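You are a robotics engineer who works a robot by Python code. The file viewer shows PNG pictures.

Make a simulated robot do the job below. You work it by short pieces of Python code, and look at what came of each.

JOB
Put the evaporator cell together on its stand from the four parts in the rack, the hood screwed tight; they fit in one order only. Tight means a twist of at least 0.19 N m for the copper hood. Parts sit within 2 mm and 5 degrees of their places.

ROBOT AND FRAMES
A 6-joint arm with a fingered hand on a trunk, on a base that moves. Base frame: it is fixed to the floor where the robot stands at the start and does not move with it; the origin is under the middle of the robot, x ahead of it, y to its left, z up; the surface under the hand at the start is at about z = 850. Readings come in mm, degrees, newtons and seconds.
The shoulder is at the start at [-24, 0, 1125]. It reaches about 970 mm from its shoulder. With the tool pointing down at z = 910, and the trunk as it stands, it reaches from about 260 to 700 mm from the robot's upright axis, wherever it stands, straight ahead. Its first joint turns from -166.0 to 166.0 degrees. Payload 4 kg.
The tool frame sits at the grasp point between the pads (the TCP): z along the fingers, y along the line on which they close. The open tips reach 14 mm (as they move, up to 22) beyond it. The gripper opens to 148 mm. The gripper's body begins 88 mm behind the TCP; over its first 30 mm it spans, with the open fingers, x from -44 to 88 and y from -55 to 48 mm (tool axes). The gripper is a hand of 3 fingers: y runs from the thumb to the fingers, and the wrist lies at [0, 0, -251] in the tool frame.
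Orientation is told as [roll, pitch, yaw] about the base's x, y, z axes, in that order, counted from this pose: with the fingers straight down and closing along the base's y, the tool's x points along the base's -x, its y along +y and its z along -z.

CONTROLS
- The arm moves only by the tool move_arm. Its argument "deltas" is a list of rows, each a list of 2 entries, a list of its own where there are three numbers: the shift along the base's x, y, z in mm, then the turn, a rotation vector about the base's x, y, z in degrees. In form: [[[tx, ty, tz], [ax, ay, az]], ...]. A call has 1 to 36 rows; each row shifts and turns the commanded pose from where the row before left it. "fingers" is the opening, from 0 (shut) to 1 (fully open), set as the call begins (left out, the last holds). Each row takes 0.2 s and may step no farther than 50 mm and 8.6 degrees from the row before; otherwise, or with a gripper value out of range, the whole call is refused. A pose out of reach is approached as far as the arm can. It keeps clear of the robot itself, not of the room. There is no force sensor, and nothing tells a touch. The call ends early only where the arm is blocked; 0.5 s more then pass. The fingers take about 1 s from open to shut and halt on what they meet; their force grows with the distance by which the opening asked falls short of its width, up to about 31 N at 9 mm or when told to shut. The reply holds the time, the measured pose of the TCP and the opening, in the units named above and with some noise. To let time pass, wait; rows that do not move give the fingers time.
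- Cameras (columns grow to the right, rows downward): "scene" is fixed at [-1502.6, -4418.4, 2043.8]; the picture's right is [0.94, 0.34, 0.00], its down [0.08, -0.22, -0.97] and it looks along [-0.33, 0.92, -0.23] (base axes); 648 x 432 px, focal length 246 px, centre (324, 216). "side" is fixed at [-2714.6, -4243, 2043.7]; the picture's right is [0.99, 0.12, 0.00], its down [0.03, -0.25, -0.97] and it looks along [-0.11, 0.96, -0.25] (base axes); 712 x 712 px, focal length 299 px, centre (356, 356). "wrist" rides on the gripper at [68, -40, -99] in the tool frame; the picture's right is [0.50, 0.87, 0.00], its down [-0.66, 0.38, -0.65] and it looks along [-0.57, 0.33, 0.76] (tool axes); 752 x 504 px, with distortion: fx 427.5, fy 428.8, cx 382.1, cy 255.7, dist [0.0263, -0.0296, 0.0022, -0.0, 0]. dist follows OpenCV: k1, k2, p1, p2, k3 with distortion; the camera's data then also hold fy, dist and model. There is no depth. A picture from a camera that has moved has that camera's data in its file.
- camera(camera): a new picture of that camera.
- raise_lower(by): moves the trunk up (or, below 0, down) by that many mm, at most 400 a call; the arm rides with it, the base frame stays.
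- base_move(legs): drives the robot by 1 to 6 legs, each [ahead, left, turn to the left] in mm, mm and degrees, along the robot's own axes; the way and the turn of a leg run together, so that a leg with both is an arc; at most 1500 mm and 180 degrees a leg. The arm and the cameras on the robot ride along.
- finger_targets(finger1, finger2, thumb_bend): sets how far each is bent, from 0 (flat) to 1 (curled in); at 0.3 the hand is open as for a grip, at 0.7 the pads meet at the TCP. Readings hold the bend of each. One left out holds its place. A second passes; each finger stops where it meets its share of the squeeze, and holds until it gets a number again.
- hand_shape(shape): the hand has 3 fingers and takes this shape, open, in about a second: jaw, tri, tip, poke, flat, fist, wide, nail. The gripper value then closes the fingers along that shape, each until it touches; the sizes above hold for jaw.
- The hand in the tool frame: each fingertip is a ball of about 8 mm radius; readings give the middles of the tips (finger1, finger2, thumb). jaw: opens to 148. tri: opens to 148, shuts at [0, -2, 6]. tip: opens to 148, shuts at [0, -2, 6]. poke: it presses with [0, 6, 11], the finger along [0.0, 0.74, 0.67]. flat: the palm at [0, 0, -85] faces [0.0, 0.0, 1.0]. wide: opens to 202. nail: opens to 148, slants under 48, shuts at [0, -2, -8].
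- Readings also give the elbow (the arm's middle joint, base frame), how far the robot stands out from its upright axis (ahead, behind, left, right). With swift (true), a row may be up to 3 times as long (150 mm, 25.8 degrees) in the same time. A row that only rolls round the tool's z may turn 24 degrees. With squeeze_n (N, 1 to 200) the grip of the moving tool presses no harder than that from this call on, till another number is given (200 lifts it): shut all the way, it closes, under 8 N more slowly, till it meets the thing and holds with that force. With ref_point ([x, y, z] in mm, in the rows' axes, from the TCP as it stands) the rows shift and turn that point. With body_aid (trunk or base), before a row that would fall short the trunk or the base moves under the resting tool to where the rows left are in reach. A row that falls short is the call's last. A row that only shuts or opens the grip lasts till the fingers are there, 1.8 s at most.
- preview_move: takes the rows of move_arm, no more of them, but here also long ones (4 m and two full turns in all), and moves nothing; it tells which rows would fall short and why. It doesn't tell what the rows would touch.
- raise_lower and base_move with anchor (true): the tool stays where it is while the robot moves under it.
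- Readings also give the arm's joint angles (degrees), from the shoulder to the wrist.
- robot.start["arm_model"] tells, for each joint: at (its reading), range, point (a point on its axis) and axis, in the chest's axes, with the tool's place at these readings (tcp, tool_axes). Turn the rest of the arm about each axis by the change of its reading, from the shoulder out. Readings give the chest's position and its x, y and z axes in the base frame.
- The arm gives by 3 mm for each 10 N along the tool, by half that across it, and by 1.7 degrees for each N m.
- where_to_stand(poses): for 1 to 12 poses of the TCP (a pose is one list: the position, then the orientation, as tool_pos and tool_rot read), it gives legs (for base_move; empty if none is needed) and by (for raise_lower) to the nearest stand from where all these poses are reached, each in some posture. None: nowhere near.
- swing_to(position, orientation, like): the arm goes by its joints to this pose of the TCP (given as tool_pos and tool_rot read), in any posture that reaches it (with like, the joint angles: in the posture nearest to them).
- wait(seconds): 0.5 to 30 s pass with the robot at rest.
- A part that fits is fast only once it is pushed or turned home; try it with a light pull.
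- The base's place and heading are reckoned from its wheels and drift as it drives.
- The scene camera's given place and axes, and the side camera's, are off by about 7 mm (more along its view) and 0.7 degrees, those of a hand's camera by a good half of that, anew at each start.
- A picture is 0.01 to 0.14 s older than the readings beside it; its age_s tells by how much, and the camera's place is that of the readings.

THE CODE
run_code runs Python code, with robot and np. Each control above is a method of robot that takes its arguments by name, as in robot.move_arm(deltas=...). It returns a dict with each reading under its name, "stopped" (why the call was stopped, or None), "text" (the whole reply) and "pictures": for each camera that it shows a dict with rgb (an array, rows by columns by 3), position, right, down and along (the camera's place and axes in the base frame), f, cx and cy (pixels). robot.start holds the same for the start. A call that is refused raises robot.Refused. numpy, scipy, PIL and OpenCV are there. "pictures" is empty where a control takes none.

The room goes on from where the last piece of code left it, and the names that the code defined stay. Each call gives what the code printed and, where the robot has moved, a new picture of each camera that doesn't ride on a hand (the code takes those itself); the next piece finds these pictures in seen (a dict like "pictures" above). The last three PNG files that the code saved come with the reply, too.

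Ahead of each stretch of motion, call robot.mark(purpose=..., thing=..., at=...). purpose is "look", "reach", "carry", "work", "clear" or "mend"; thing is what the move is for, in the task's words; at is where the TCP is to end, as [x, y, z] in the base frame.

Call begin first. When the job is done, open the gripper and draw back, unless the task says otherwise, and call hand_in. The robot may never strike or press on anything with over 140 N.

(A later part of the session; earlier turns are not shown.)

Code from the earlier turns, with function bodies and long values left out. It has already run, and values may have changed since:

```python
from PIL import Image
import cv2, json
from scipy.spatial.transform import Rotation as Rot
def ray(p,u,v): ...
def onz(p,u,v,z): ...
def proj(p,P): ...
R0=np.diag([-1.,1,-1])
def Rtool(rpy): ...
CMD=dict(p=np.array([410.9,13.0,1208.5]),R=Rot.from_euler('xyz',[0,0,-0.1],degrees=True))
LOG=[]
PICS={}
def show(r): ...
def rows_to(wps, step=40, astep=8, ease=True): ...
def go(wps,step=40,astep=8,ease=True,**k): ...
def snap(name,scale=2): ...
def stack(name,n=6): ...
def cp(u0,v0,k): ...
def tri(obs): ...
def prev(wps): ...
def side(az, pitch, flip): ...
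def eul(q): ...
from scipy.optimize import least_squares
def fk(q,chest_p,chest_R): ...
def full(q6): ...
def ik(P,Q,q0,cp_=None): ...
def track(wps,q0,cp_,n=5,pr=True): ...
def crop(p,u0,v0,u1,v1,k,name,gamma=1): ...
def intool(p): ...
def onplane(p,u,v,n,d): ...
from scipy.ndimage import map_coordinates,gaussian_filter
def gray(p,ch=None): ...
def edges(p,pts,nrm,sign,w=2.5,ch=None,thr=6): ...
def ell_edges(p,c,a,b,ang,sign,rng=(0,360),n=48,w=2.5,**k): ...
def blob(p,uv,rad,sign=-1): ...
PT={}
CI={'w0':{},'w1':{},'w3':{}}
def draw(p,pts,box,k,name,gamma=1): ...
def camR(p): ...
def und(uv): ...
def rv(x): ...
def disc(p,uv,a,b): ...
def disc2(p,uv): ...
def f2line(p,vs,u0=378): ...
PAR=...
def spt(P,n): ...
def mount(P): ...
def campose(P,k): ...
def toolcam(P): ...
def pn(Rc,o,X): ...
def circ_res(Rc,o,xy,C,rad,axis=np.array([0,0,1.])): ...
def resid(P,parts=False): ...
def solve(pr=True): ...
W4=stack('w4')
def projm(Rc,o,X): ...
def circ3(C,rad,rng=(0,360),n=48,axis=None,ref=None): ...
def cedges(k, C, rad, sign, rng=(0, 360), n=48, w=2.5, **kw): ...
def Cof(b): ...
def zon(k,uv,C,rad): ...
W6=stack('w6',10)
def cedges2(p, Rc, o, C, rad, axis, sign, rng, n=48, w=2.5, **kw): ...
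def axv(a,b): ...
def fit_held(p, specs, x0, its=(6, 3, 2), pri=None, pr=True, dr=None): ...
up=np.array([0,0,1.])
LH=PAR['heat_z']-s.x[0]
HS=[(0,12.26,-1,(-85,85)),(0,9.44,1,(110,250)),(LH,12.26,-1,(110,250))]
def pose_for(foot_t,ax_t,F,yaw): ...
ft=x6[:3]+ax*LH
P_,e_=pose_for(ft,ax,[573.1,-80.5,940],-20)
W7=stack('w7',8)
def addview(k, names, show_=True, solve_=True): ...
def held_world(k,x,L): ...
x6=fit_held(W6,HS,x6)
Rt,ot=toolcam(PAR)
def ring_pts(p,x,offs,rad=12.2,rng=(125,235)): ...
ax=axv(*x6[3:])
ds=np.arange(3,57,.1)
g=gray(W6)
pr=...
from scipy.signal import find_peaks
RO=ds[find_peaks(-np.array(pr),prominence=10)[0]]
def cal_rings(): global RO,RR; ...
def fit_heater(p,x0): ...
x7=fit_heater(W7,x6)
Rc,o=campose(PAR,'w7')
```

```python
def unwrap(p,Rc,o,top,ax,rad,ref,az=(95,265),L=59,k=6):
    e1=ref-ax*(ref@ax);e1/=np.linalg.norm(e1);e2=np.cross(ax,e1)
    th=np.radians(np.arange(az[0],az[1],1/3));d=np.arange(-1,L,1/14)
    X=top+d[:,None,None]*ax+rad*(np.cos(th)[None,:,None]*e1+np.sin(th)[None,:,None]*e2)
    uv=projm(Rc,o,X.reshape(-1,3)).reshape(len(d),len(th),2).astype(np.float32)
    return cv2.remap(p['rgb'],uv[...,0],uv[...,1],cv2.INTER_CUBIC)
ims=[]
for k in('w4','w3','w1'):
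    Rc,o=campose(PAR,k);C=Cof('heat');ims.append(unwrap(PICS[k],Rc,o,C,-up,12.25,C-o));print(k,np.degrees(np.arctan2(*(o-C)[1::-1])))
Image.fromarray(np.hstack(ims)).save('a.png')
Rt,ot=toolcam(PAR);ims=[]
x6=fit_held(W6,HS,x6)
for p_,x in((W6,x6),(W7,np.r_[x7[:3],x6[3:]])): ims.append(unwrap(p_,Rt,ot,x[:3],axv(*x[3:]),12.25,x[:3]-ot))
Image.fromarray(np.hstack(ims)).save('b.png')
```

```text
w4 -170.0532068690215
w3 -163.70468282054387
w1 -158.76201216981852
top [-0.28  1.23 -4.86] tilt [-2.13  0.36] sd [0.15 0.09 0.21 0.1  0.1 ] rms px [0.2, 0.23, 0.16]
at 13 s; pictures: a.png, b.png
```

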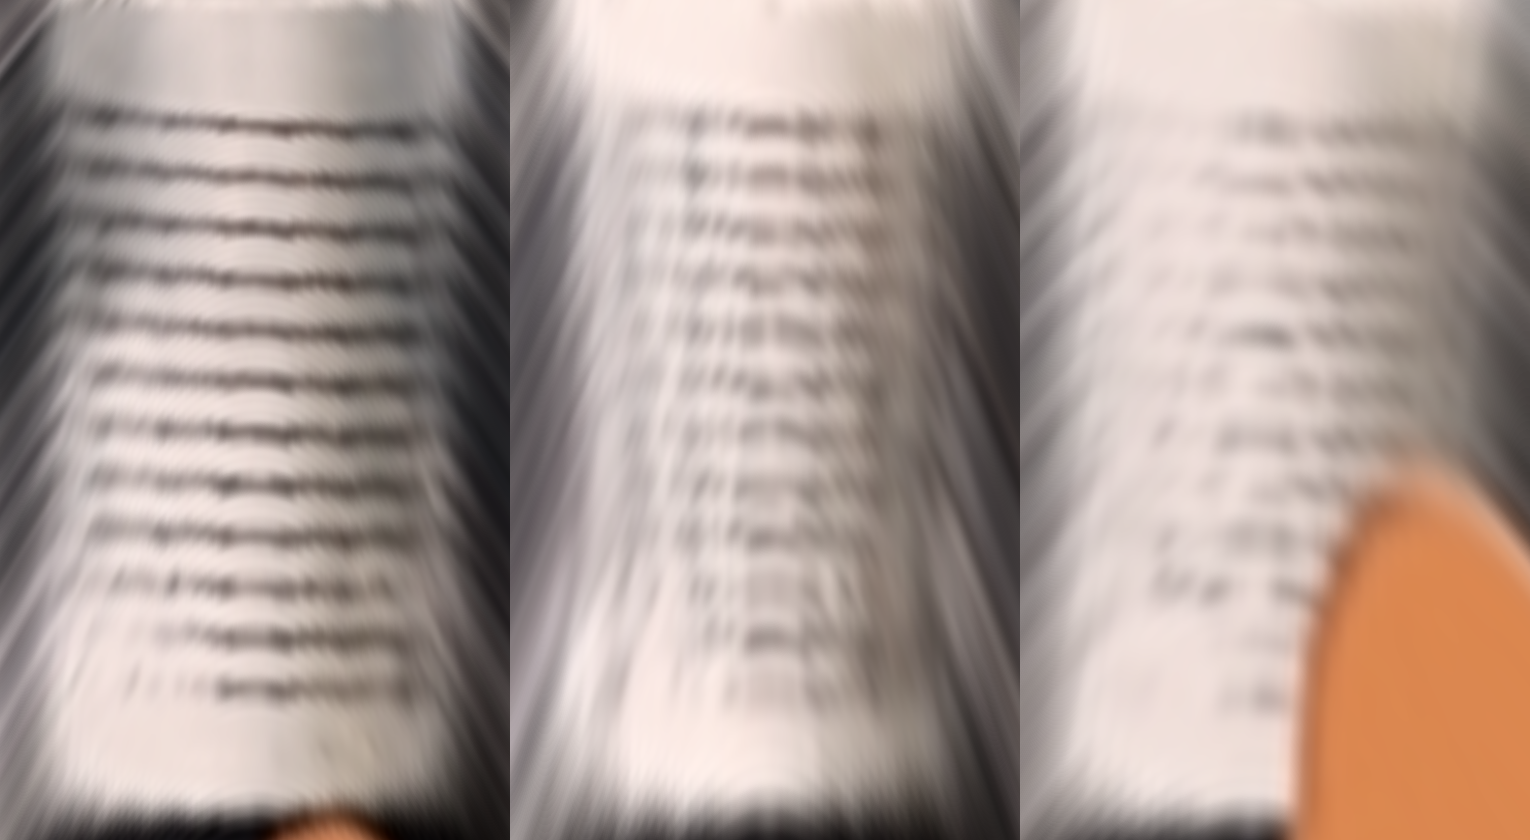

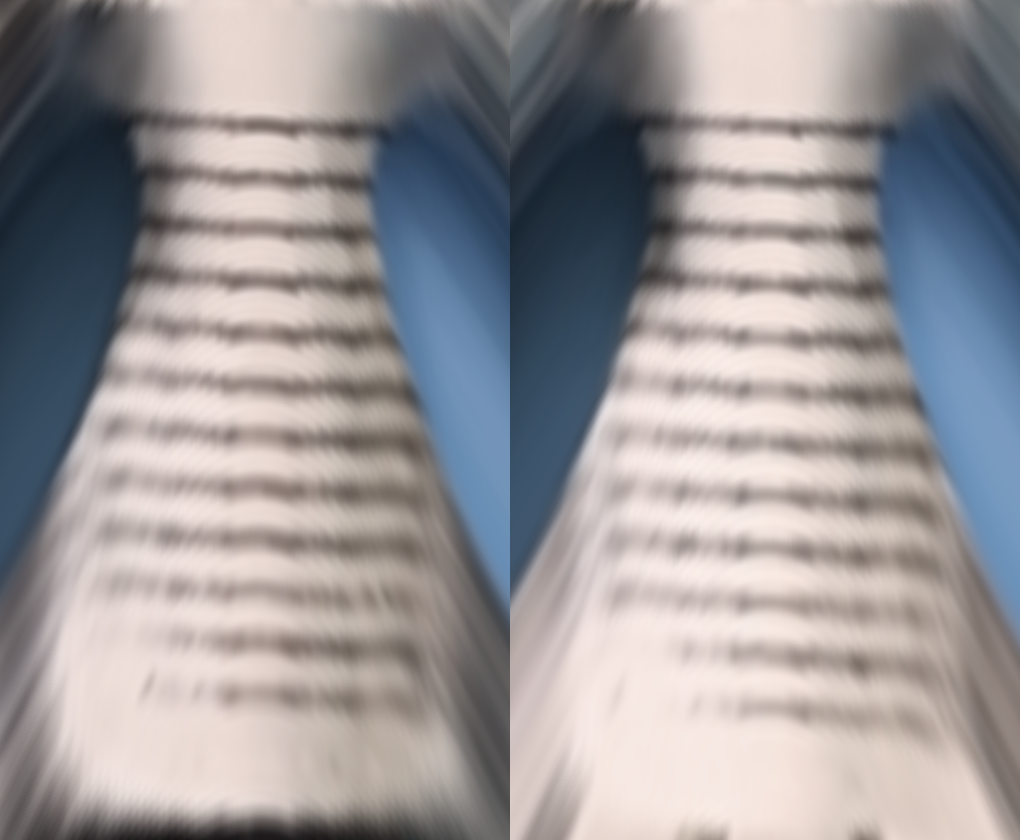

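```python
def helix(top,ax,ref,hp,j,th):
    e1=ref-ax*(ref@ax);e1/=np.linalg.norm(e1);e2=np.cross(ax,e1)
    d=hp[0]+hp[1]*(j+(th-np.pi)/(2*np.pi))
    return top+d[:,None]*ax+hp[2]*(np.cos(th)[:,None]*e1+np.sin(th)[:,None]*e2)
def helix_obs(p,Rc,o,top,ax,hp,js=range(1,11)):
    g=gray(p);J=[];TH=[];UV=[];s=np.arange(-1.8,1.81,.05)
    for j in js:
        a=30 if j<5 else 42
        th=np.radians(np.linspace(180-(a if j<9 else 10),180+a,22));A=projm(Rc,o,helix(top,ax,top-o,hp,j,th))
        for t,(u,v) in zip(th,A):
            pr=map_coordinates(g,[v+s,u+0*s],order=3,prefilter=False);i=np.argmin(pr)
            if 0<i<len(s)-1:J.append(j);TH.append(t);UV.append((u,v+s[i]))
    return np.array(J),np.array(TH),und(UV)
def helix_res(Rc,o,top,ax,hp,ob):
    J,TH,xy=ob;a=pn(Rc,o,helix(top,ax,top-o,hp,J,TH));b=pn(Rc,o,helix(top,ax,top-o,hp,J,TH+.01))-a;b/=np.linalg.norm(b,axis=1)[:,None]
    return ((xy-a)[:,0]*b[:,1]-(xy-a)[:,1]*b[:,0])*428
Rc,o=campose(PAR,'w4');HP=np.array([7.9,3.667,12.25])
for it in range(2):
    ob=helix_obs(W4,Rc,o,Cof('heat'),-up,HP);s=least_squares(lambda h:np.r_[helix_res(Rc,o,Cof('heat'),-up,h,ob),(h[2]-12.3)*20],HP,loss='soft_l1',f_scale=.2);HP=s.x
print(HP,np.std(s.fun))
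def fit_heater(p,x0):
    Rt,ot=toolcam(PAR);x=fit_held(p,HS[:2],x0,its=(5,2),pri=[9,9,9,.1,.1],pr=False)
    for it in range(4):
        ax=axv(*x[3:]);E=[cedges2(p,Rt,ot,x[:3],s[1],ax,s[2],s[3],w=2) for s in HS[:2]];ob=helix_obs(p,Rt,ot,x[:3],ax,HP)
        def f(x):
            ax=axv(*x[3:])
            return np.concatenate([circ_res(Rt,ot,und(e),x[:3],s[1],ax)/.25/np.sqrt(len(e)/5) for e,s in zip(E,HS)]+[helix_res(Rt,ot,x[:3],ax,HP,ob)/.25/3])
        s=least_squares(f,x,loss='soft_l1',f_scale=.3);x=s.x
    print('in hand',x.round(2),'rms',np.std(s.fun).round(3));return x
fit_heater(W6,x6)
x7=fit_heater(W7,x7)
_=held_world('w7',x7,LH)
```

```text
[ 7.90462298  3.65432591 12.29160263] 0.14834648935234987
in hand [-0.22  1.2  -4.96 -1.89  0.37] rms 0.227
in hand [-0.48  1.15 -4.8  -1.3   0.22] rms 0.221
TCP [574.66 -81.72 991.19] [ -0.36   1.81 -20.  ] top [575.66 -80.82 995.97] foot [575.13 -80.78 938.54] stand 574.32 -79.94 916.52
at 13 s; pictures: none, as the robot has not moved
```

```python
def SXY(z): return np.array([PAR['sx'],PAR['sy'],z])
def corr(k,x,L,F,dyaw=0,level=1.0):
    # new commanded pose that brings the held part's foot to F, upright
    tp,T,top,foot=held_world(k,x,L);a=(foot-top)/np.linalg.norm(foot-top);v=np.cross(a,[0,0,-1.])
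    C=Rot.from_rotvec([0,0,np.radians(dyaw)])*Rot.from_rotvec(v*level)
    tp2=np.array(F)+C.apply(tp-foot)
    return CMD['p']+(tp2-tp),eul(C*CMD['R'])
P_,e_=corr('w7',x7,LH,SXY(928));print(P_,e_)
r=go([(P_,e_)],step=5)
W8=stack('w8',8)
addview('w8',['h180','h240','h120','s4']);solve(False)
x8=fit_heater(W8,x7);_=held_world('w8',x8,LH)
crop(W8,300,20,460,200,7,'b')
```

```text
TCP [574.66 -81.72 991.19] [ -0.36   1.81 -20.  ] top [575.66 -80.82 995.97] foot [575.13 -80.78 938.54] stand 574.32 -79.94 916.52
[571.72874206 -80.48357485 981.82869804] [ -0.18454482   1.56527393 -20.00138439]
t 14.5 pos [571.8, -81.1, 981.8] rot [-0.3, 1.8, -19.9] w 19.8 stop None | cmd [571.7 -80.5 981.8] [ -0.2   1.6 -20. ]
   tips [[16.0, 8.9, 5.9], [-14.0, 7.9, 5.5], [0.8, -17.2, 5.9]] q [8.0, 36.9, 0.0, 74.4, 1.4, 63.0, -78.8] base [4.5, 1.5, -0.1]
pos sd [0. 0. 0.] dir sd [0. 0. 0.]
[ 497.6  -95.2 1083.1] taken
w8 h180 [384.2  43.3] [385.6  40.9]
w8 h240 [326.1  66.6] [327.3  64.5]
w8 h120 [429.9  85.2] [431.3  83.2]
w8 s4 [272.  170.8] [272.6 169.4]
in hand [-0.45  1.08 -5.14 -1.27  0.23] rms 0.22
TCP [572.49 -80.41 981.65] [ -0.31   1.86 -19.92] top [573.45 -79.58 986.76] foot [572.87 -79.46 929.33] stand 573.92 -79.84 916.87
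at 14 s; pictures: scene, side, b.png
```

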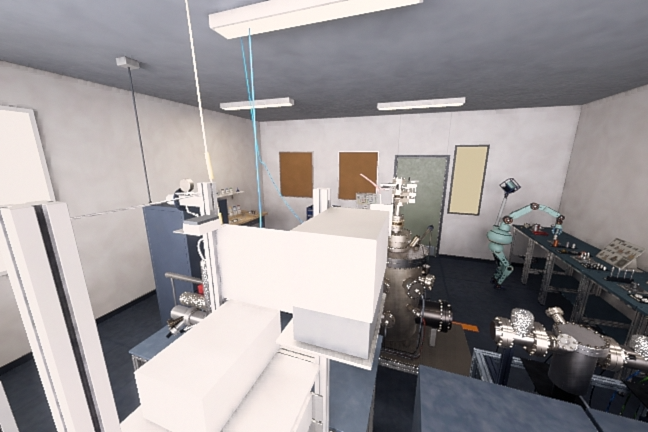

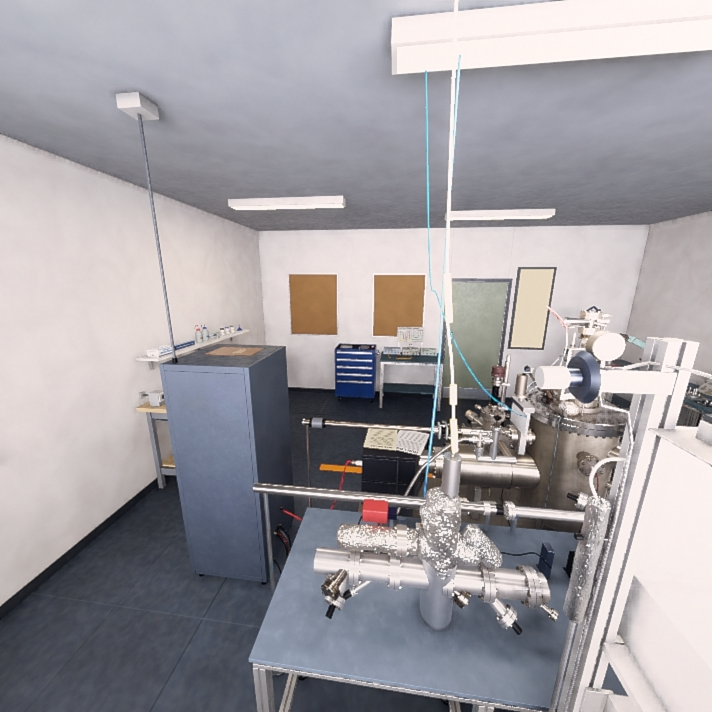

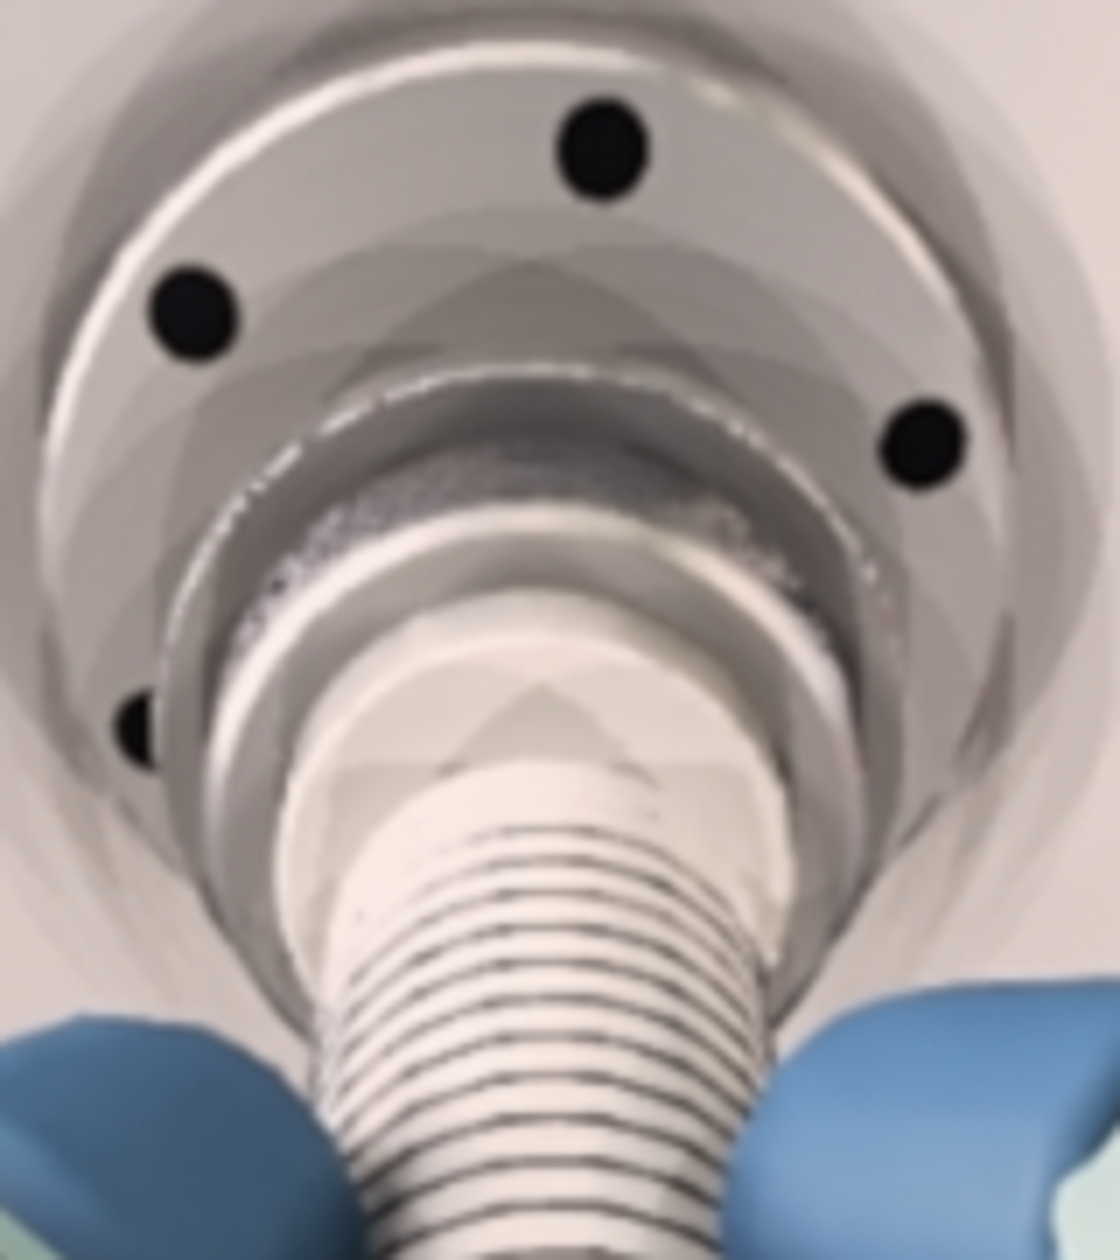

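```python
def settle(t=0.5):
    r=robot.wait(seconds=t);LOG.append(r);show(r);return r
def look_heater(k,x0,feat=('h180','h240','h120','s4')):
    p=stack(k,6);addview(k,feat,False);solve(False)
    x=fit_heater(p,x0);held_world(k,x,LH);return x
robot.mark(purpose='work',thing='heater: plug it into the stand',at=[573,-80.8,969])
p0=CMD['p']+[0.8,-0.4,-1.5]
r=go([(p0,None),(p0+[0,0,-5.3],None)],step=2)
settle()
x9=look_heater('w9',x8)
crop(PICS['w9'],300,20,460,200,7,'b')
```

```text
t 15.9 pos [574.7, -81.4, 977.8] rot [-0.3, 1.7, -19.9] w 20.4 stop None | cmd [572.5 -80.9 975. ] [ -0.2   1.6 -20. ]
   tips [[14.4, 9.3, 3.9], [-14.0, 7.9, 5.5], [0.8, -17.2, 5.9]] q [8.1, 37.4, 0.0, 74.3, 1.3, 62.6, -78.8] base [4.5, 1.5, -0.1]
t 16.4 pos [574.7, -81.4, 977.8] rot [-0.3, 1.7, -19.9] w 20.4 stop None | cmd [572.5 -80.9 975. ] [ -0.2   1.6 -20. ]
   tips [[14.4, 9.3, 3.9], [-14.0, 7.9, 5.5], [0.8, -17.2, 5.9]] q [8.1, 37.4, 0.0, 74.3, 1.3, 62.6, -78.8] base [4.5, 1.5, -0.1]
pos sd [0. 0. 0.] dir sd [0. 0. 0.]
[ 498.4  -96.1 1080.2] taken
in hand [-0.24  0.33 -6.69 -1.33  1.2 ] rms 0.246
TCP [573.32 -81.05 978.23] [ -0.29   1.82 -19.85] top [573.87 -80.86 984.91] foot [573.72 -79.83 927.48] stand 573.54 -79.83 917.29
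at 16 s; pictures: scene, side, b.png
```

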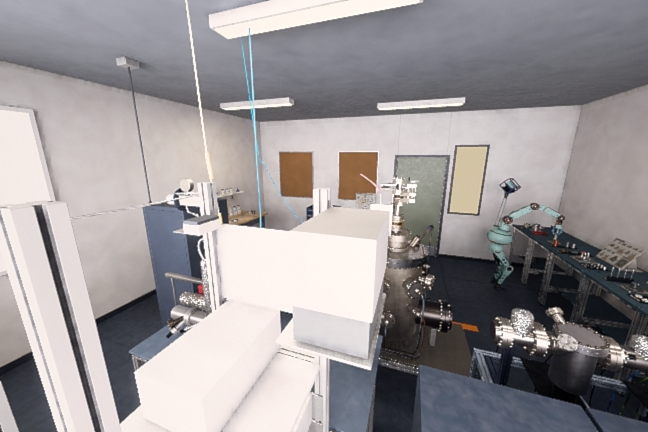

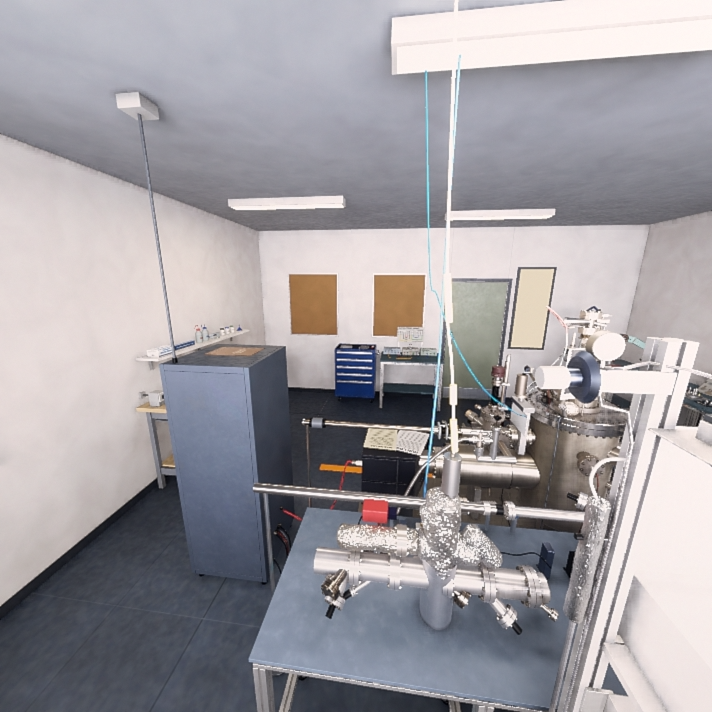

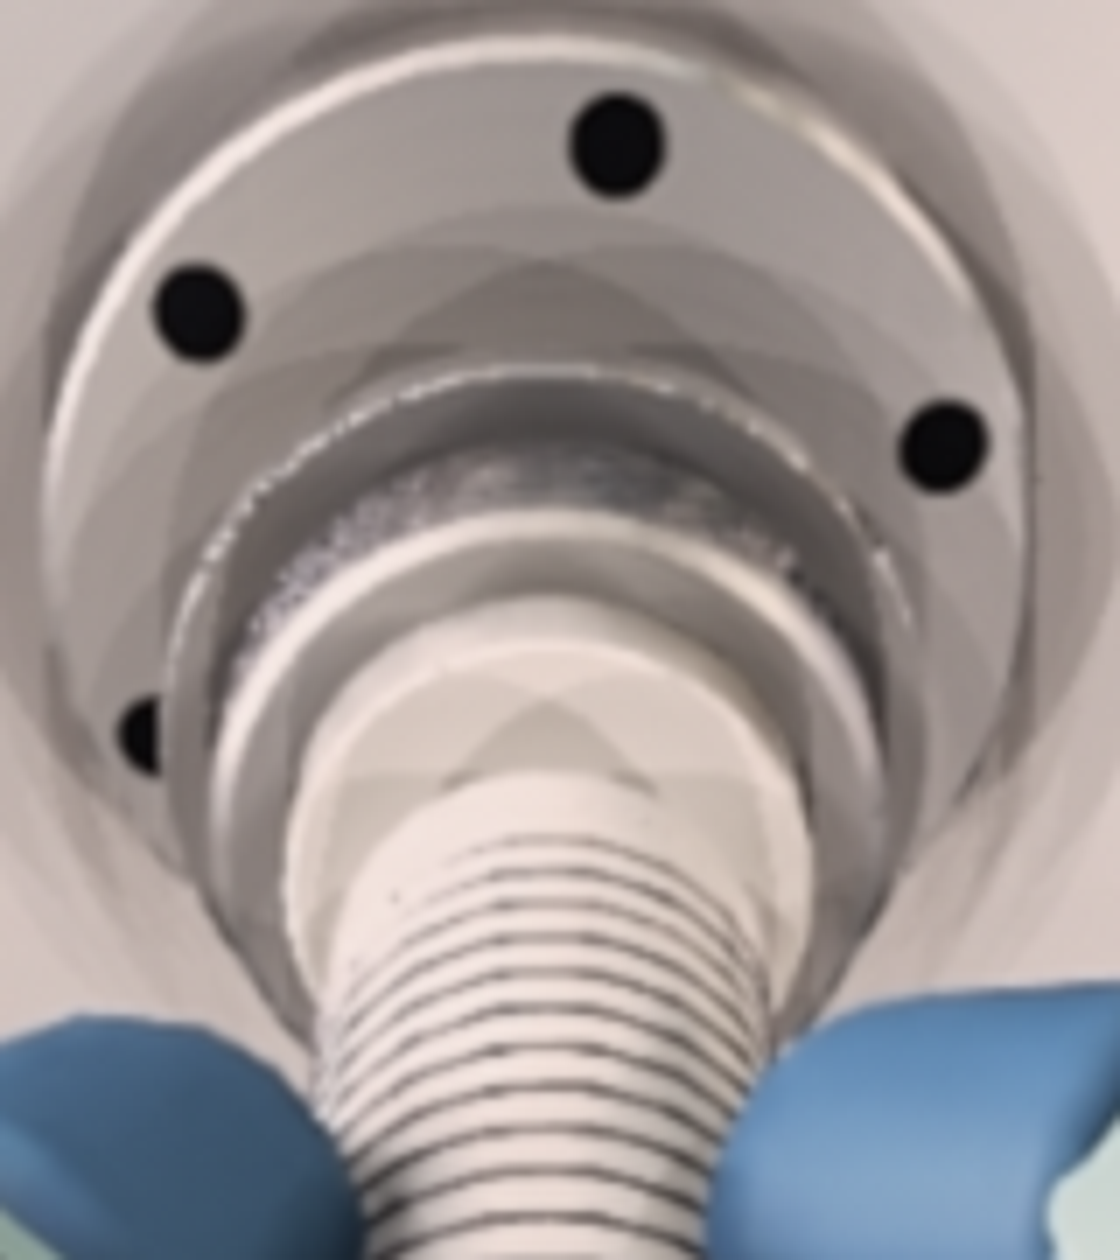

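```python
import io,contextlib
def quiet(f,*a,**k):
    with contextlib.redirect_stdout(io.StringIO()): return f(*a,**k)
def local_pose(k,names=None):
    # camera pose of one view from the stand's marks, the model held fixed
    for i in range(6): PAR.setdefault(k+'_%d'%i,0)
    Rc,o=campose(PAR,k);az=np.degrees(np.arctan2(o[1]-PAR['sy'],o[0]-PAR['sx']))
    if names is None: names=['h%d'%a for a in range(0,360,60) if abs((a-az+180)%360-180)<85]
    addview(k,names,False);ks=[k+'_%d'%i for i in range(6)]
    def f(e):
        P=dict(PAR);P.update(zip(ks,e));Rc,o=campose(P,k)
        return np.r_[((pn(Rc,o,np.array([spt(P,n) for n in names]))-und([PT[k][n] for n in names]))*428/.2).ravel(),e/np.array([1.5]*3+[.1]*3)*[1,1,2.5,1,1,1]]
    s=least_squares(f,np.zeros(6),loss='soft_l1');PAR.update(zip(ks,s.x));KEEP[k]=PT.pop(k);return np.abs(s.fun[:-6]).max()*.2
KEEP={}
def quick(k,x0):
    p=quiet(stack,k,2);e=local_pose(k);x=quiet(fit_heater,p,x0);tp,T,top,foot=quiet(held_world,k,x,LH)
    print(k,'yaw %.0f'%eul(CMD['R'])[2],'foot',(foot-SXY(PAR['pz'])).round(2),'lean',(top-foot)[:2].round(2),'TCP-cmd',(tp-CMD['p']).round(1),'hand',x.round(1),'e %.2f'%e,'w',LOG[-1]['grip_width'])
    return x,foot[2]-PAR['pz'],foot
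ZC=976.5;xk=x9;kk='w9';NT=0
def twist(n,dy=-10,gain=.6):
    global xk,kk,NT
    for i in range(n):
        tp,T,top,foot=quiet(held_world,kk,xk,LH);F=foot+gain*(SXY(foot[2])-foot)
        P_,e_=quiet(corr,kk,xk,LH,F,dy,level=gain);P_[2]=ZC
        quiet(go,[(P_,e_)],astep=5.1,ease=False);NT+=1;kk='t%d'%NT
        xk,h,foot=quick(kk,xk)
        if h<9.2 or np.linalg.norm(foot[:2]-SXY(0)[:2])>1.5: break
twist(4)
crop(PICS[kk],300,20,460,200,7,'b')
```

```text
t1 yaw -30 foot [-0.44  0.05 10.22] lean [-0.15 -0.59] TCP-cmd [ 0.6 -0.5  1.8] hand [ 0.3  0.3 -6.6 -1.2  1.4] e 0.13 w 20.5
t2 yaw -40 foot [-0.55  0.22  9.86] lean [0.22 0.78] TCP-cmd [0.2 0.1 1.5] hand [ 0.4  1.  -6.6 -1.5  0.1] e 0.13 w 20.5
t3 yaw -50 foot [ 1.85 -0.84 10.48] lean [ 0.35 -1.5 ] TCP-cmd [0.9 0.9 1.4] hand [-3.3 -0.1 -7.4 -0.1  1.3] e 0.08 w 20.5
at 19 s; pictures: scene, side, b.png
```

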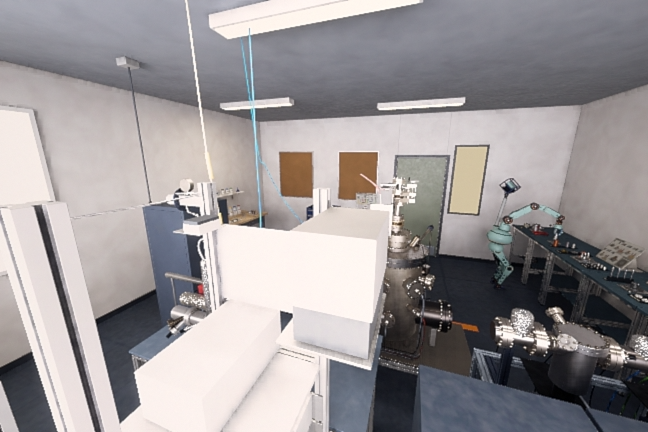

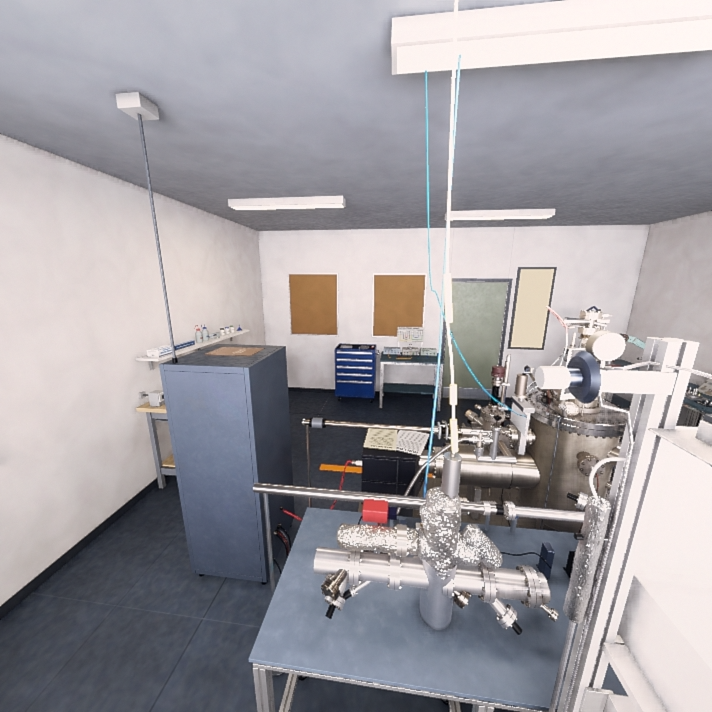

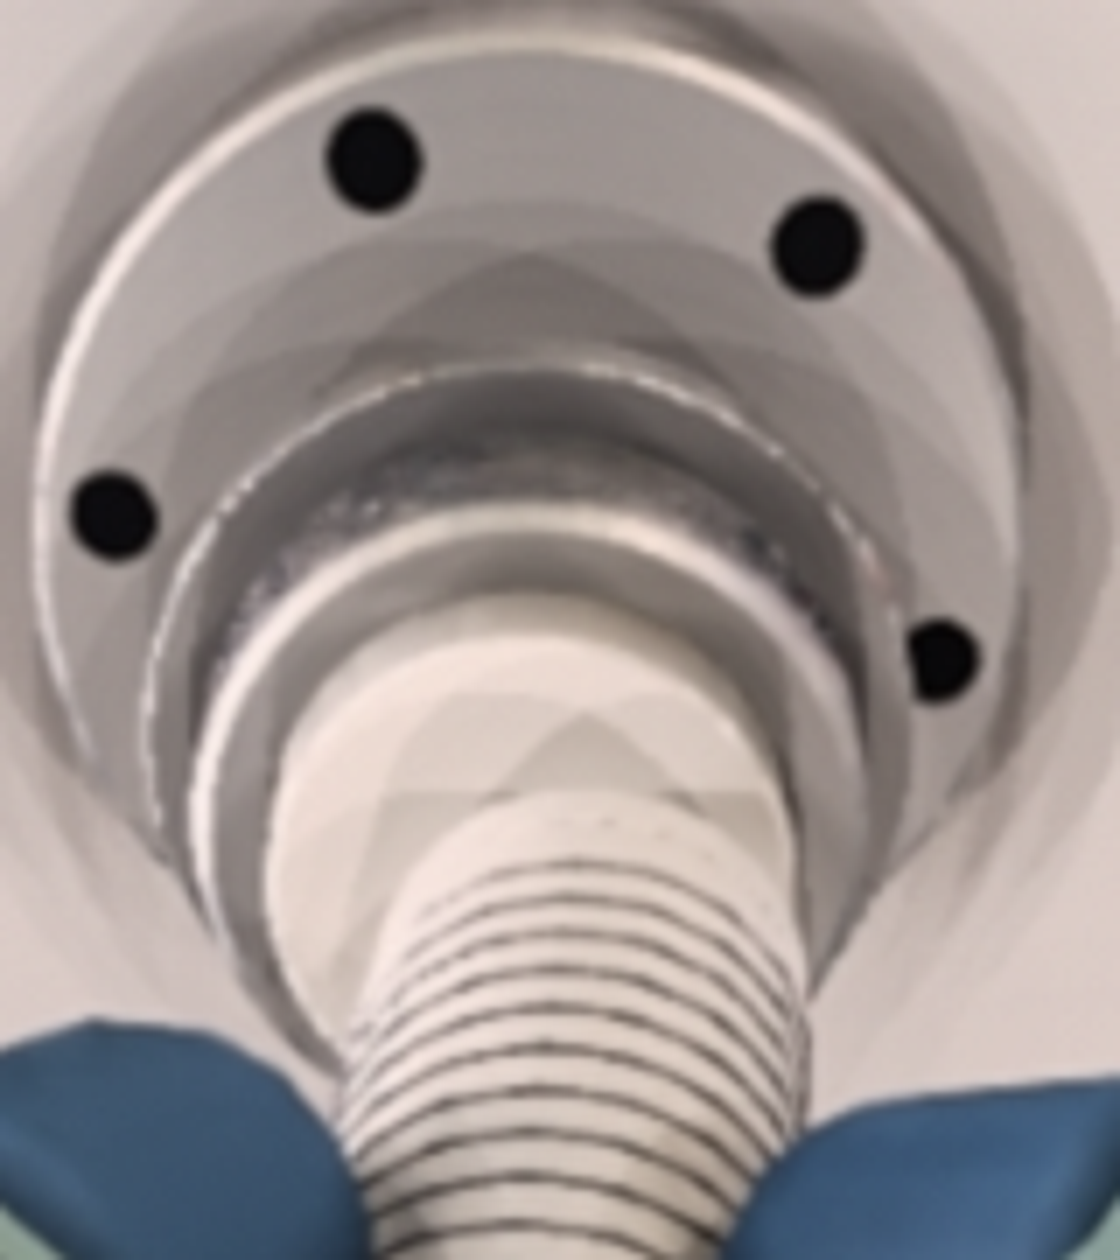

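```python
for r in LOG[-4:]: show(r);print(r['bend'])
ims=[PICS[k]['rgb'][90:330,250:510] for k in('w9','t1','t2','t3')]
Image.fromarray(np.vstack([np.hstack(ims[:2]),np.hstack(ims[2:])])).resize((1560,1440),Image.BICUBIC).save('a.png')
p=stack('t3b',4)
Image.fromarray(p['rgb']).resize((1504,1008),Image.LANCZOS).save('b.png')
```

```text
t 16.4 pos [574.7, -81.4, 977.8] rot [-0.3, 1.7, -19.9] w 20.4 stop None | cmd [572.6 -80.4 976.5] [ -0.6   1.4 -50. ]
   tips [[14.4, 9.3, 3.9], [-14.0, 7.9, 5.5], [0.8, -17.2, 5.9]] q [8.1, 37.4, 0.0, 74.3, 1.3, 62.6, -78.8] base [4.5, 1.5, -0.1]
[0.65, 0.66, 0.65]
t 17.1 pos [572.9, -81.5, 977.8] rot [-0.8, 1.3, -30.0] w 20.5 stop None | cmd [572.6 -80.4 976.5] [ -0.6   1.4 -50. ]
   tips [[15.6, 8.6, 4.8], [-12.9, 9.0, 5.5], [0.8, -17.2, 5.9]] q [7.9, 37.0, 0.0, 74.9, 0.9, 62.0, -68.4] base [4.5, 1.5, -0.1]
[0.65, 0.67, 0.65]
t 17.9 pos [572.8, -80.5, 978.6] rot [-0.8, 1.2, -39.8] w 20.5 stop None | cmd [572.6 -80.4 976.5] [ -0.6   1.4 -50. ]
   tips [[17.3, 6.8, 4.9], [-12.9, 9.0, 5.5], [0.1, -17.0, 5.4]] q [7.9, 36.9, 0.0, 75.1, 1.1, 61.9, -58.6] base [4.5, 1.5, -0.1]
[0.65, 0.66, 0.65]
t 18.8 pos [572.4, -80.4, 979.2] rot [-0.8, 1.3, -49.7] w 20.5 stop None | cmd [572.6 -80.4 976.5] [ -0.6   1.4 -50. ]
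   tips [[12.2, 11.1, 4.3], [-16.6, 4.6, 5.3], [0.5, -17.4, 5.2]] q [8.1, 37.1, 0.0, 74.8, 1.7, 62.1, -49.1] base [4.5, 1.5, -0.1]
[0.67, 0.65, 0.65]
pos sd [0. 0. 0.] dir sd [0. 0. 0.]
[ 502.6  -56.1 1079.1] taken
at 19 s; pictures: a.png, b.png
```

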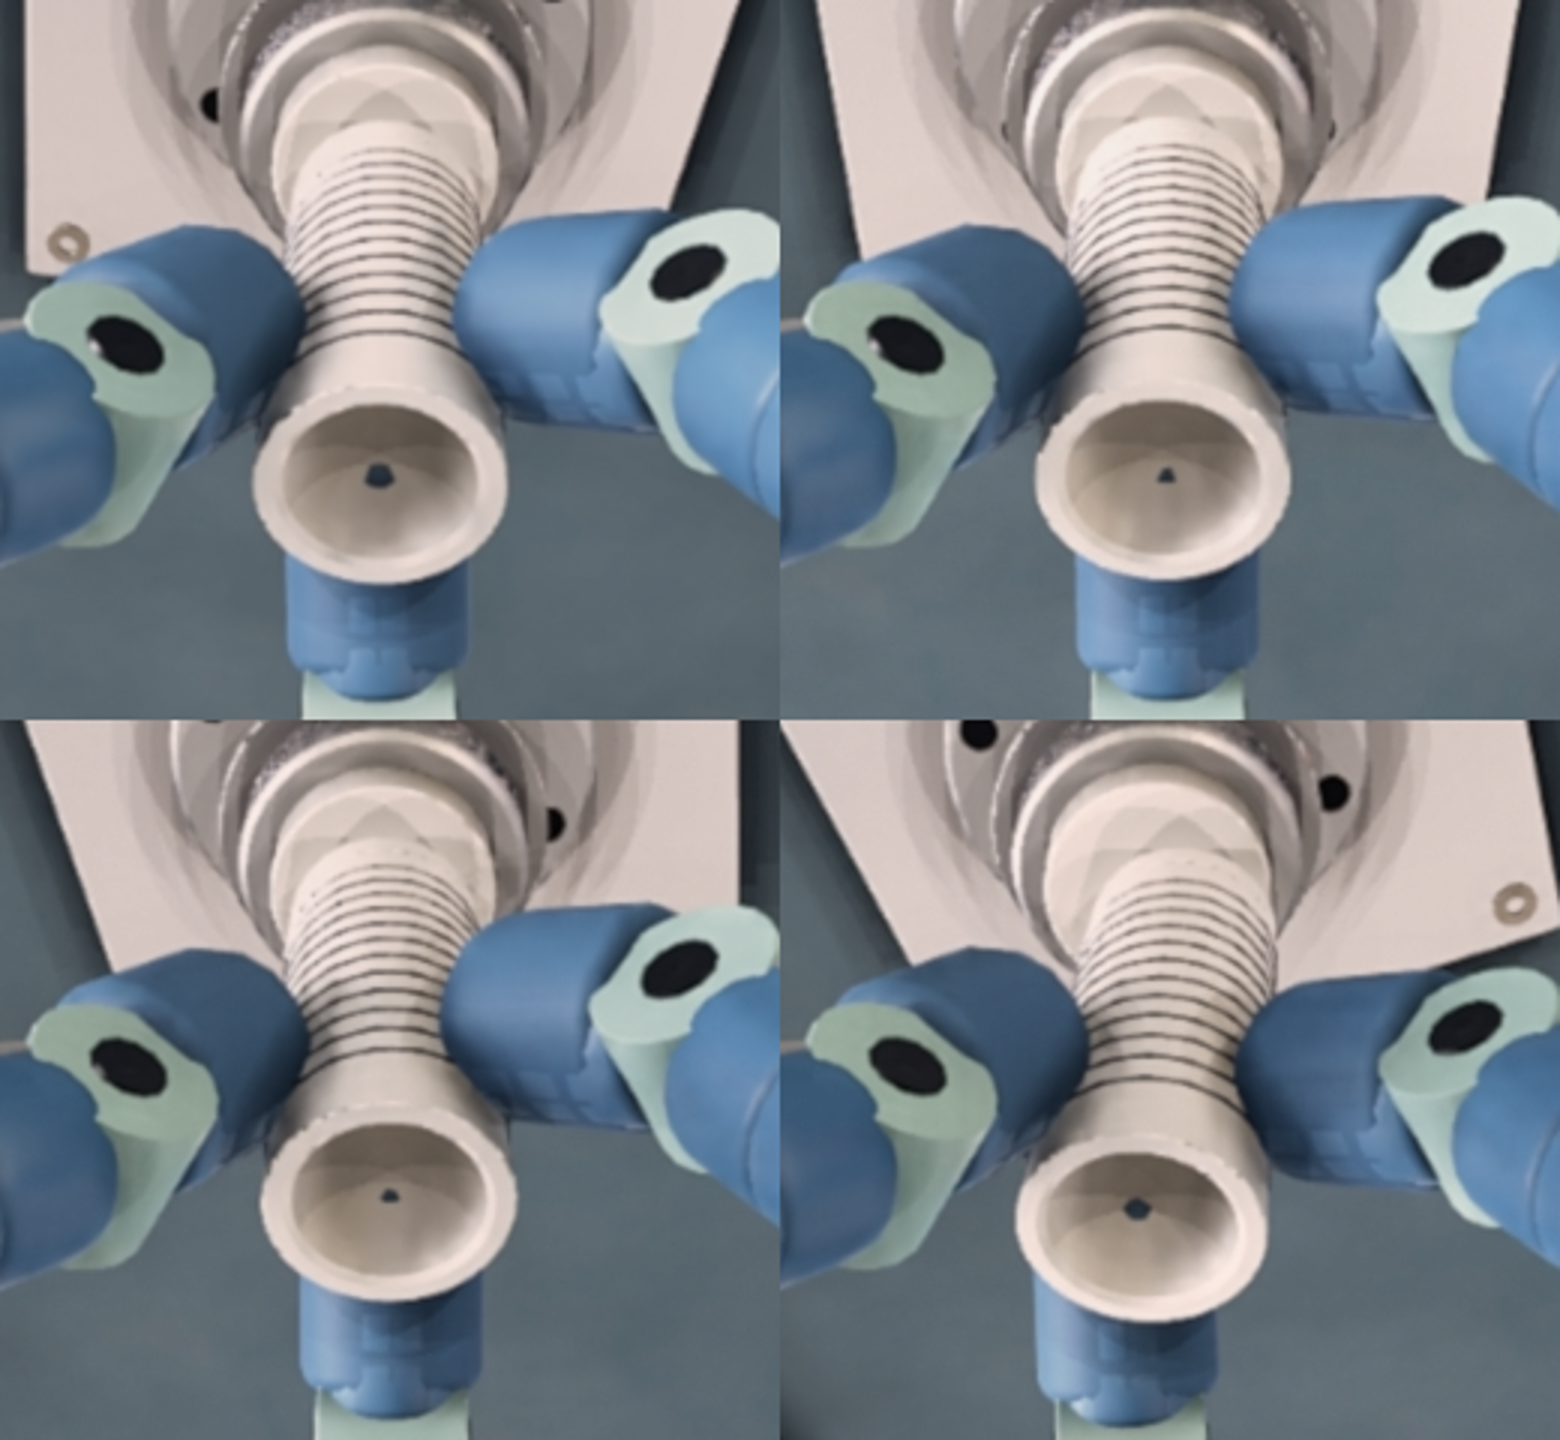

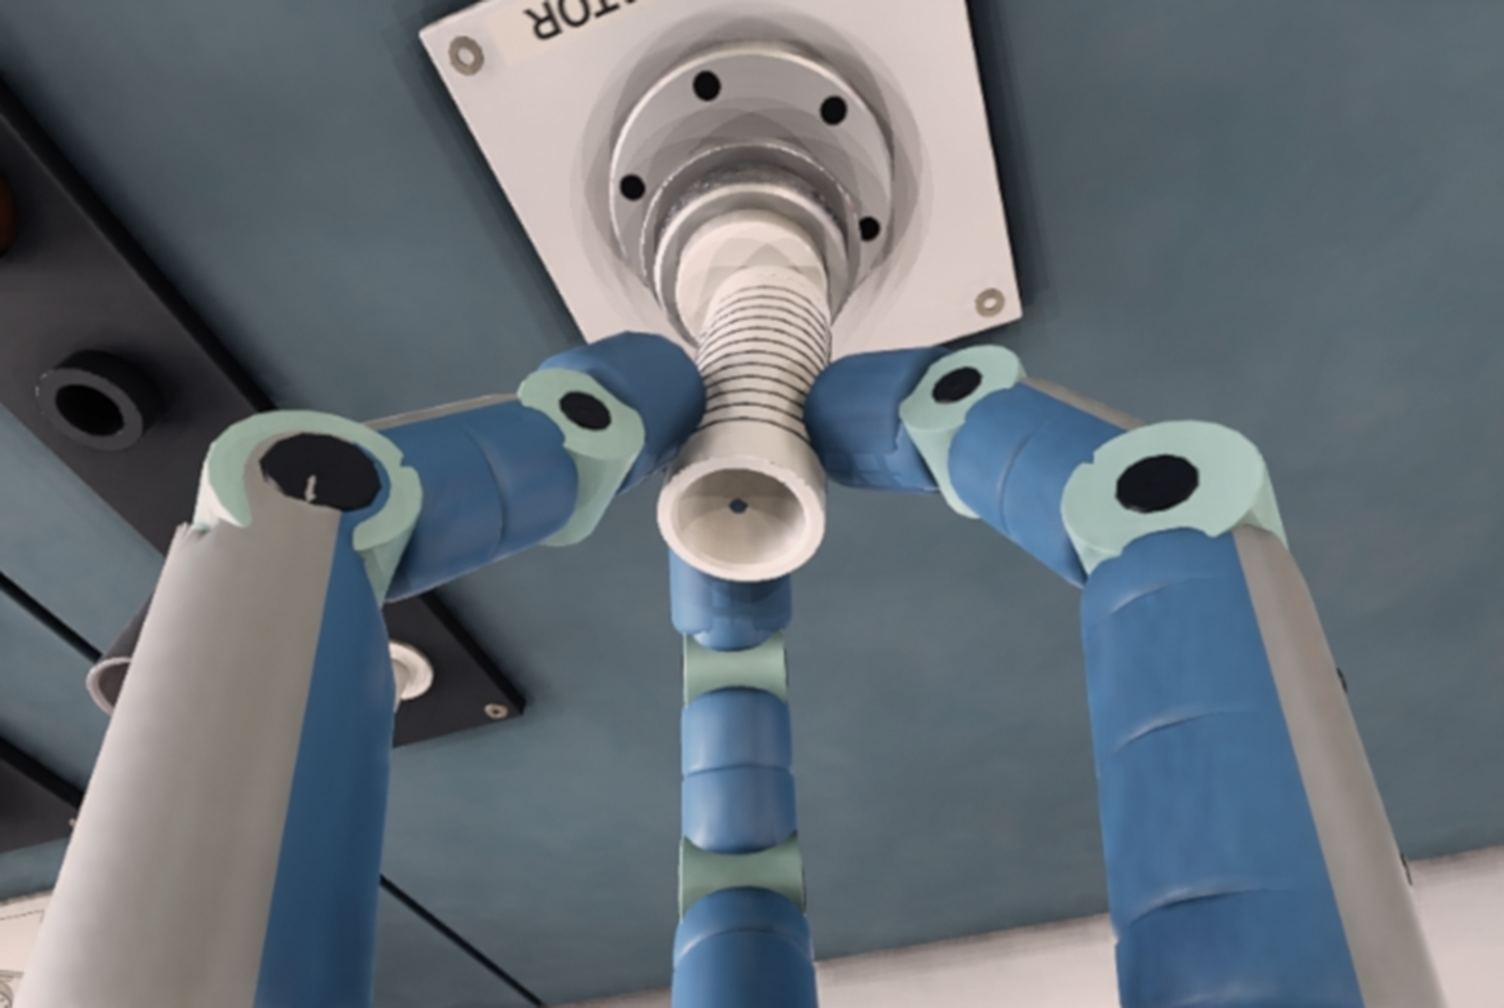

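```python
def fit_heater(p,x0,ph=False,dr=None):
    Rt,ot=toolcam(PAR);x=fit_held(p,HS[:2],x0[:5],its=(9,5,2),pri=[9,9,9,.1,.1],pr=False)
    g=gray(p);best=None
    # coarse search of the tilt on the wire's darkness
    for a in np.arange(-8,8.1,.4):
        for b in np.arange(-8,8.1,.4):
            ax=axv(a,b);th=np.tile(np.radians(np.linspace(150,210,7)),9);J=np.repeat(np.arange(1,10),7)
            uv=projm(Rt,ot,helix(x[:3],ax,x[:3]-ot,HP,J,th));s=map_coordinates(g,[uv[:,1],uv[:,0]],order=1)
            s=(s-.5*map_coordinates(g,[uv[:,1]+2.3,uv[:,0]],order=1)-.5*map_coordinates(g,[uv[:,1]-2.3,uv[:,0]],order=1)).mean()
            if best is None or s<best[0]:best=(s,a,b)
    x=np.r_[x[:3],best[1:],0]
    for it in range(4):
        ax=axv(*x[3:5]);E=[cedges2(p,Rt,ot,x[:3],s[1],ax,s[2],s[3],w=2) for s in HS[:2]];ob=helix_obs(p,Rt,ot,x[:3],ax,HP,range(0,11))
        def f(x):
            ax=axv(*x[3:5])
            return np.concatenate([circ_res(Rt,ot,und(e),x[:3],s[1],ax)/.25/np.sqrt(len(e)/5) for e,s in zip(E,HS)]+[helix_res(Rt,ot,x[:3],ax,HP+[x[5]/360*HP[1],0,0],ob)/.25/3,[x[5]/(300 if ph else .1)]])
        s=least_squares(f,x,loss='soft_l1',f_scale=.3);x=s.x
    print('in hand',x.round(2),'rms',np.std(s.fun).round(3))
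    return x[:5]
for k in('w5','w6','w7','w8','w9','t1','t2','t3','t3b'):
    print(k,end=' ');x=fit_heater(PICS[k],x9 if k[:2]!='t3' else xk,True)
xk=fit_heater(PICS['t3'],xk);_=held_world('t3',xk,LH)
Rt,ot=toolcam(PAR);ims=[]
for k in('w8','w9','t1','t2','t3b'):
    x=quiet(fit_heater,PICS[k],x9 if k[:2]!='t3' else xk);ims.append(unwrap(PICS[k],Rt,ot,x[:3],axv(*x[3:]),12.29,x[:3]-ot,az=(125,235)))
Image.fromarray(np.hstack(ims)).save('a.png')
```

```text
w5 in hand [-0.47  0.69 -5.22  0.52 -0.18 -2.22] rms 0.256
w6 in hand [-0.04  1.02 -5.56 -1.84  0.39 -5.68] rms 0.221
w7 in hand [-0.43  1.04 -5.26 -1.24  0.25  6.78] rms 0.21
w8 in hand [-0.41  1.03 -5.28 -1.24  0.25  4.9 ] rms 0.212
w9 in hand [-0.27  0.35 -6.65 -1.33  1.21  2.97] rms 0.238
t1 in hand [ 0.23  0.34 -6.55 -1.15  1.39  5.96] rms 0.233
t2 in hand [ 0.14  1.09 -6.37 -1.51  0.13 21.35] rms 0.259
t3 in hand [-3.58  0.1  -6.9   2.74  3.78  4.85] rms 0.224
t3b in hand [-3.58  0.1  -6.9   2.74  3.78  4.9 ] rms 0.223
in hand [-3.51  0.07 -6.97  2.72  3.78  0.  ] rms 0.227
TCP [573.51 -79.49 977.89] [ -0.62   1.46 -49.72] top [576.01 -82.22 984.76] foot [575.71 -76.98 927.57] stand 573.54 -79.83 917.29
at 19 s; pictures: a.png
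```

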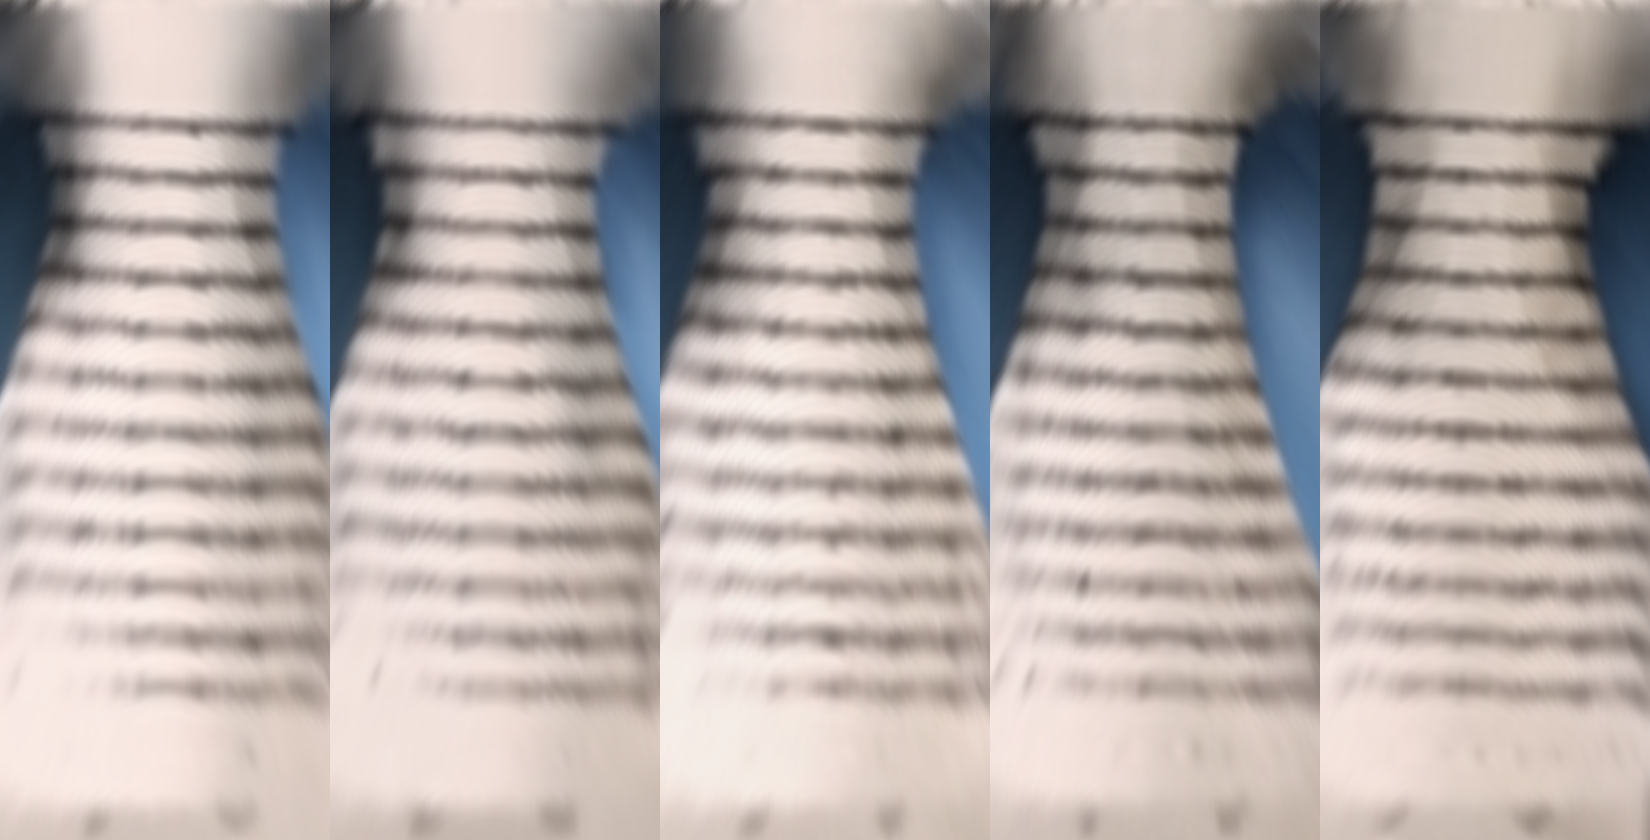

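```python
robot.mark(purpose='mend',thing='heater: line its pins up with the sockets again',at=[572,-81,985])
r=go([(CMD['p']+[0,0,7],None),([572.5,-80.8,985],[-0.3,1.5,-24])],step=4,astep=8,fingers=0.0,squeeze_n=25)
settle()
kk='t4';xk,h,foot=quick(kk,xk)
crop(PICS[kk],250,20,510,330,4,'b')
```

```text
t 20.7 pos [573.9, -79.7, 986.7] rot [-0.2, 1.8, -24.0] w 19.7 stop None | cmd [572.5 -80.8 985. ] [ -0.3   1.5 -24. ]
   tips [[16.1, 8.0, 6.1], [-13.9, 9.1, 5.0], [0.0, -16.3, 4.9]] q [8.0, 36.8, 0.0, 74.1, 1.5, 63.4, -74.6] base [4.5, 1.5, -0.1]
t 21.2 pos [573.9, -79.7, 986.6] rot [-0.2, 1.7, -24.2] w 19.6 stop None | cmd [572.5 -80.8 985. ] [ -0.3   1.5 -24. ]
   tips [[16.1, 8.0, 6.1], [-14.3, 7.8, 4.5], [0.0, -16.3, 4.9]] q [8.0, 36.8, 0.0, 74.1, 1.5, 63.4, -74.5] base [4.5, 1.5, -0.1]
t4 yaw -24 foot [ 0.75  0.45 16.78] lean [0.36 1.13] TCP-cmd [1.  0.9 0.1] hand [-0.1  2.  -6.4 -1.9 -0.9] e 0.16 w 19.6
at 21 s; pictures: scene, side, b.png
```

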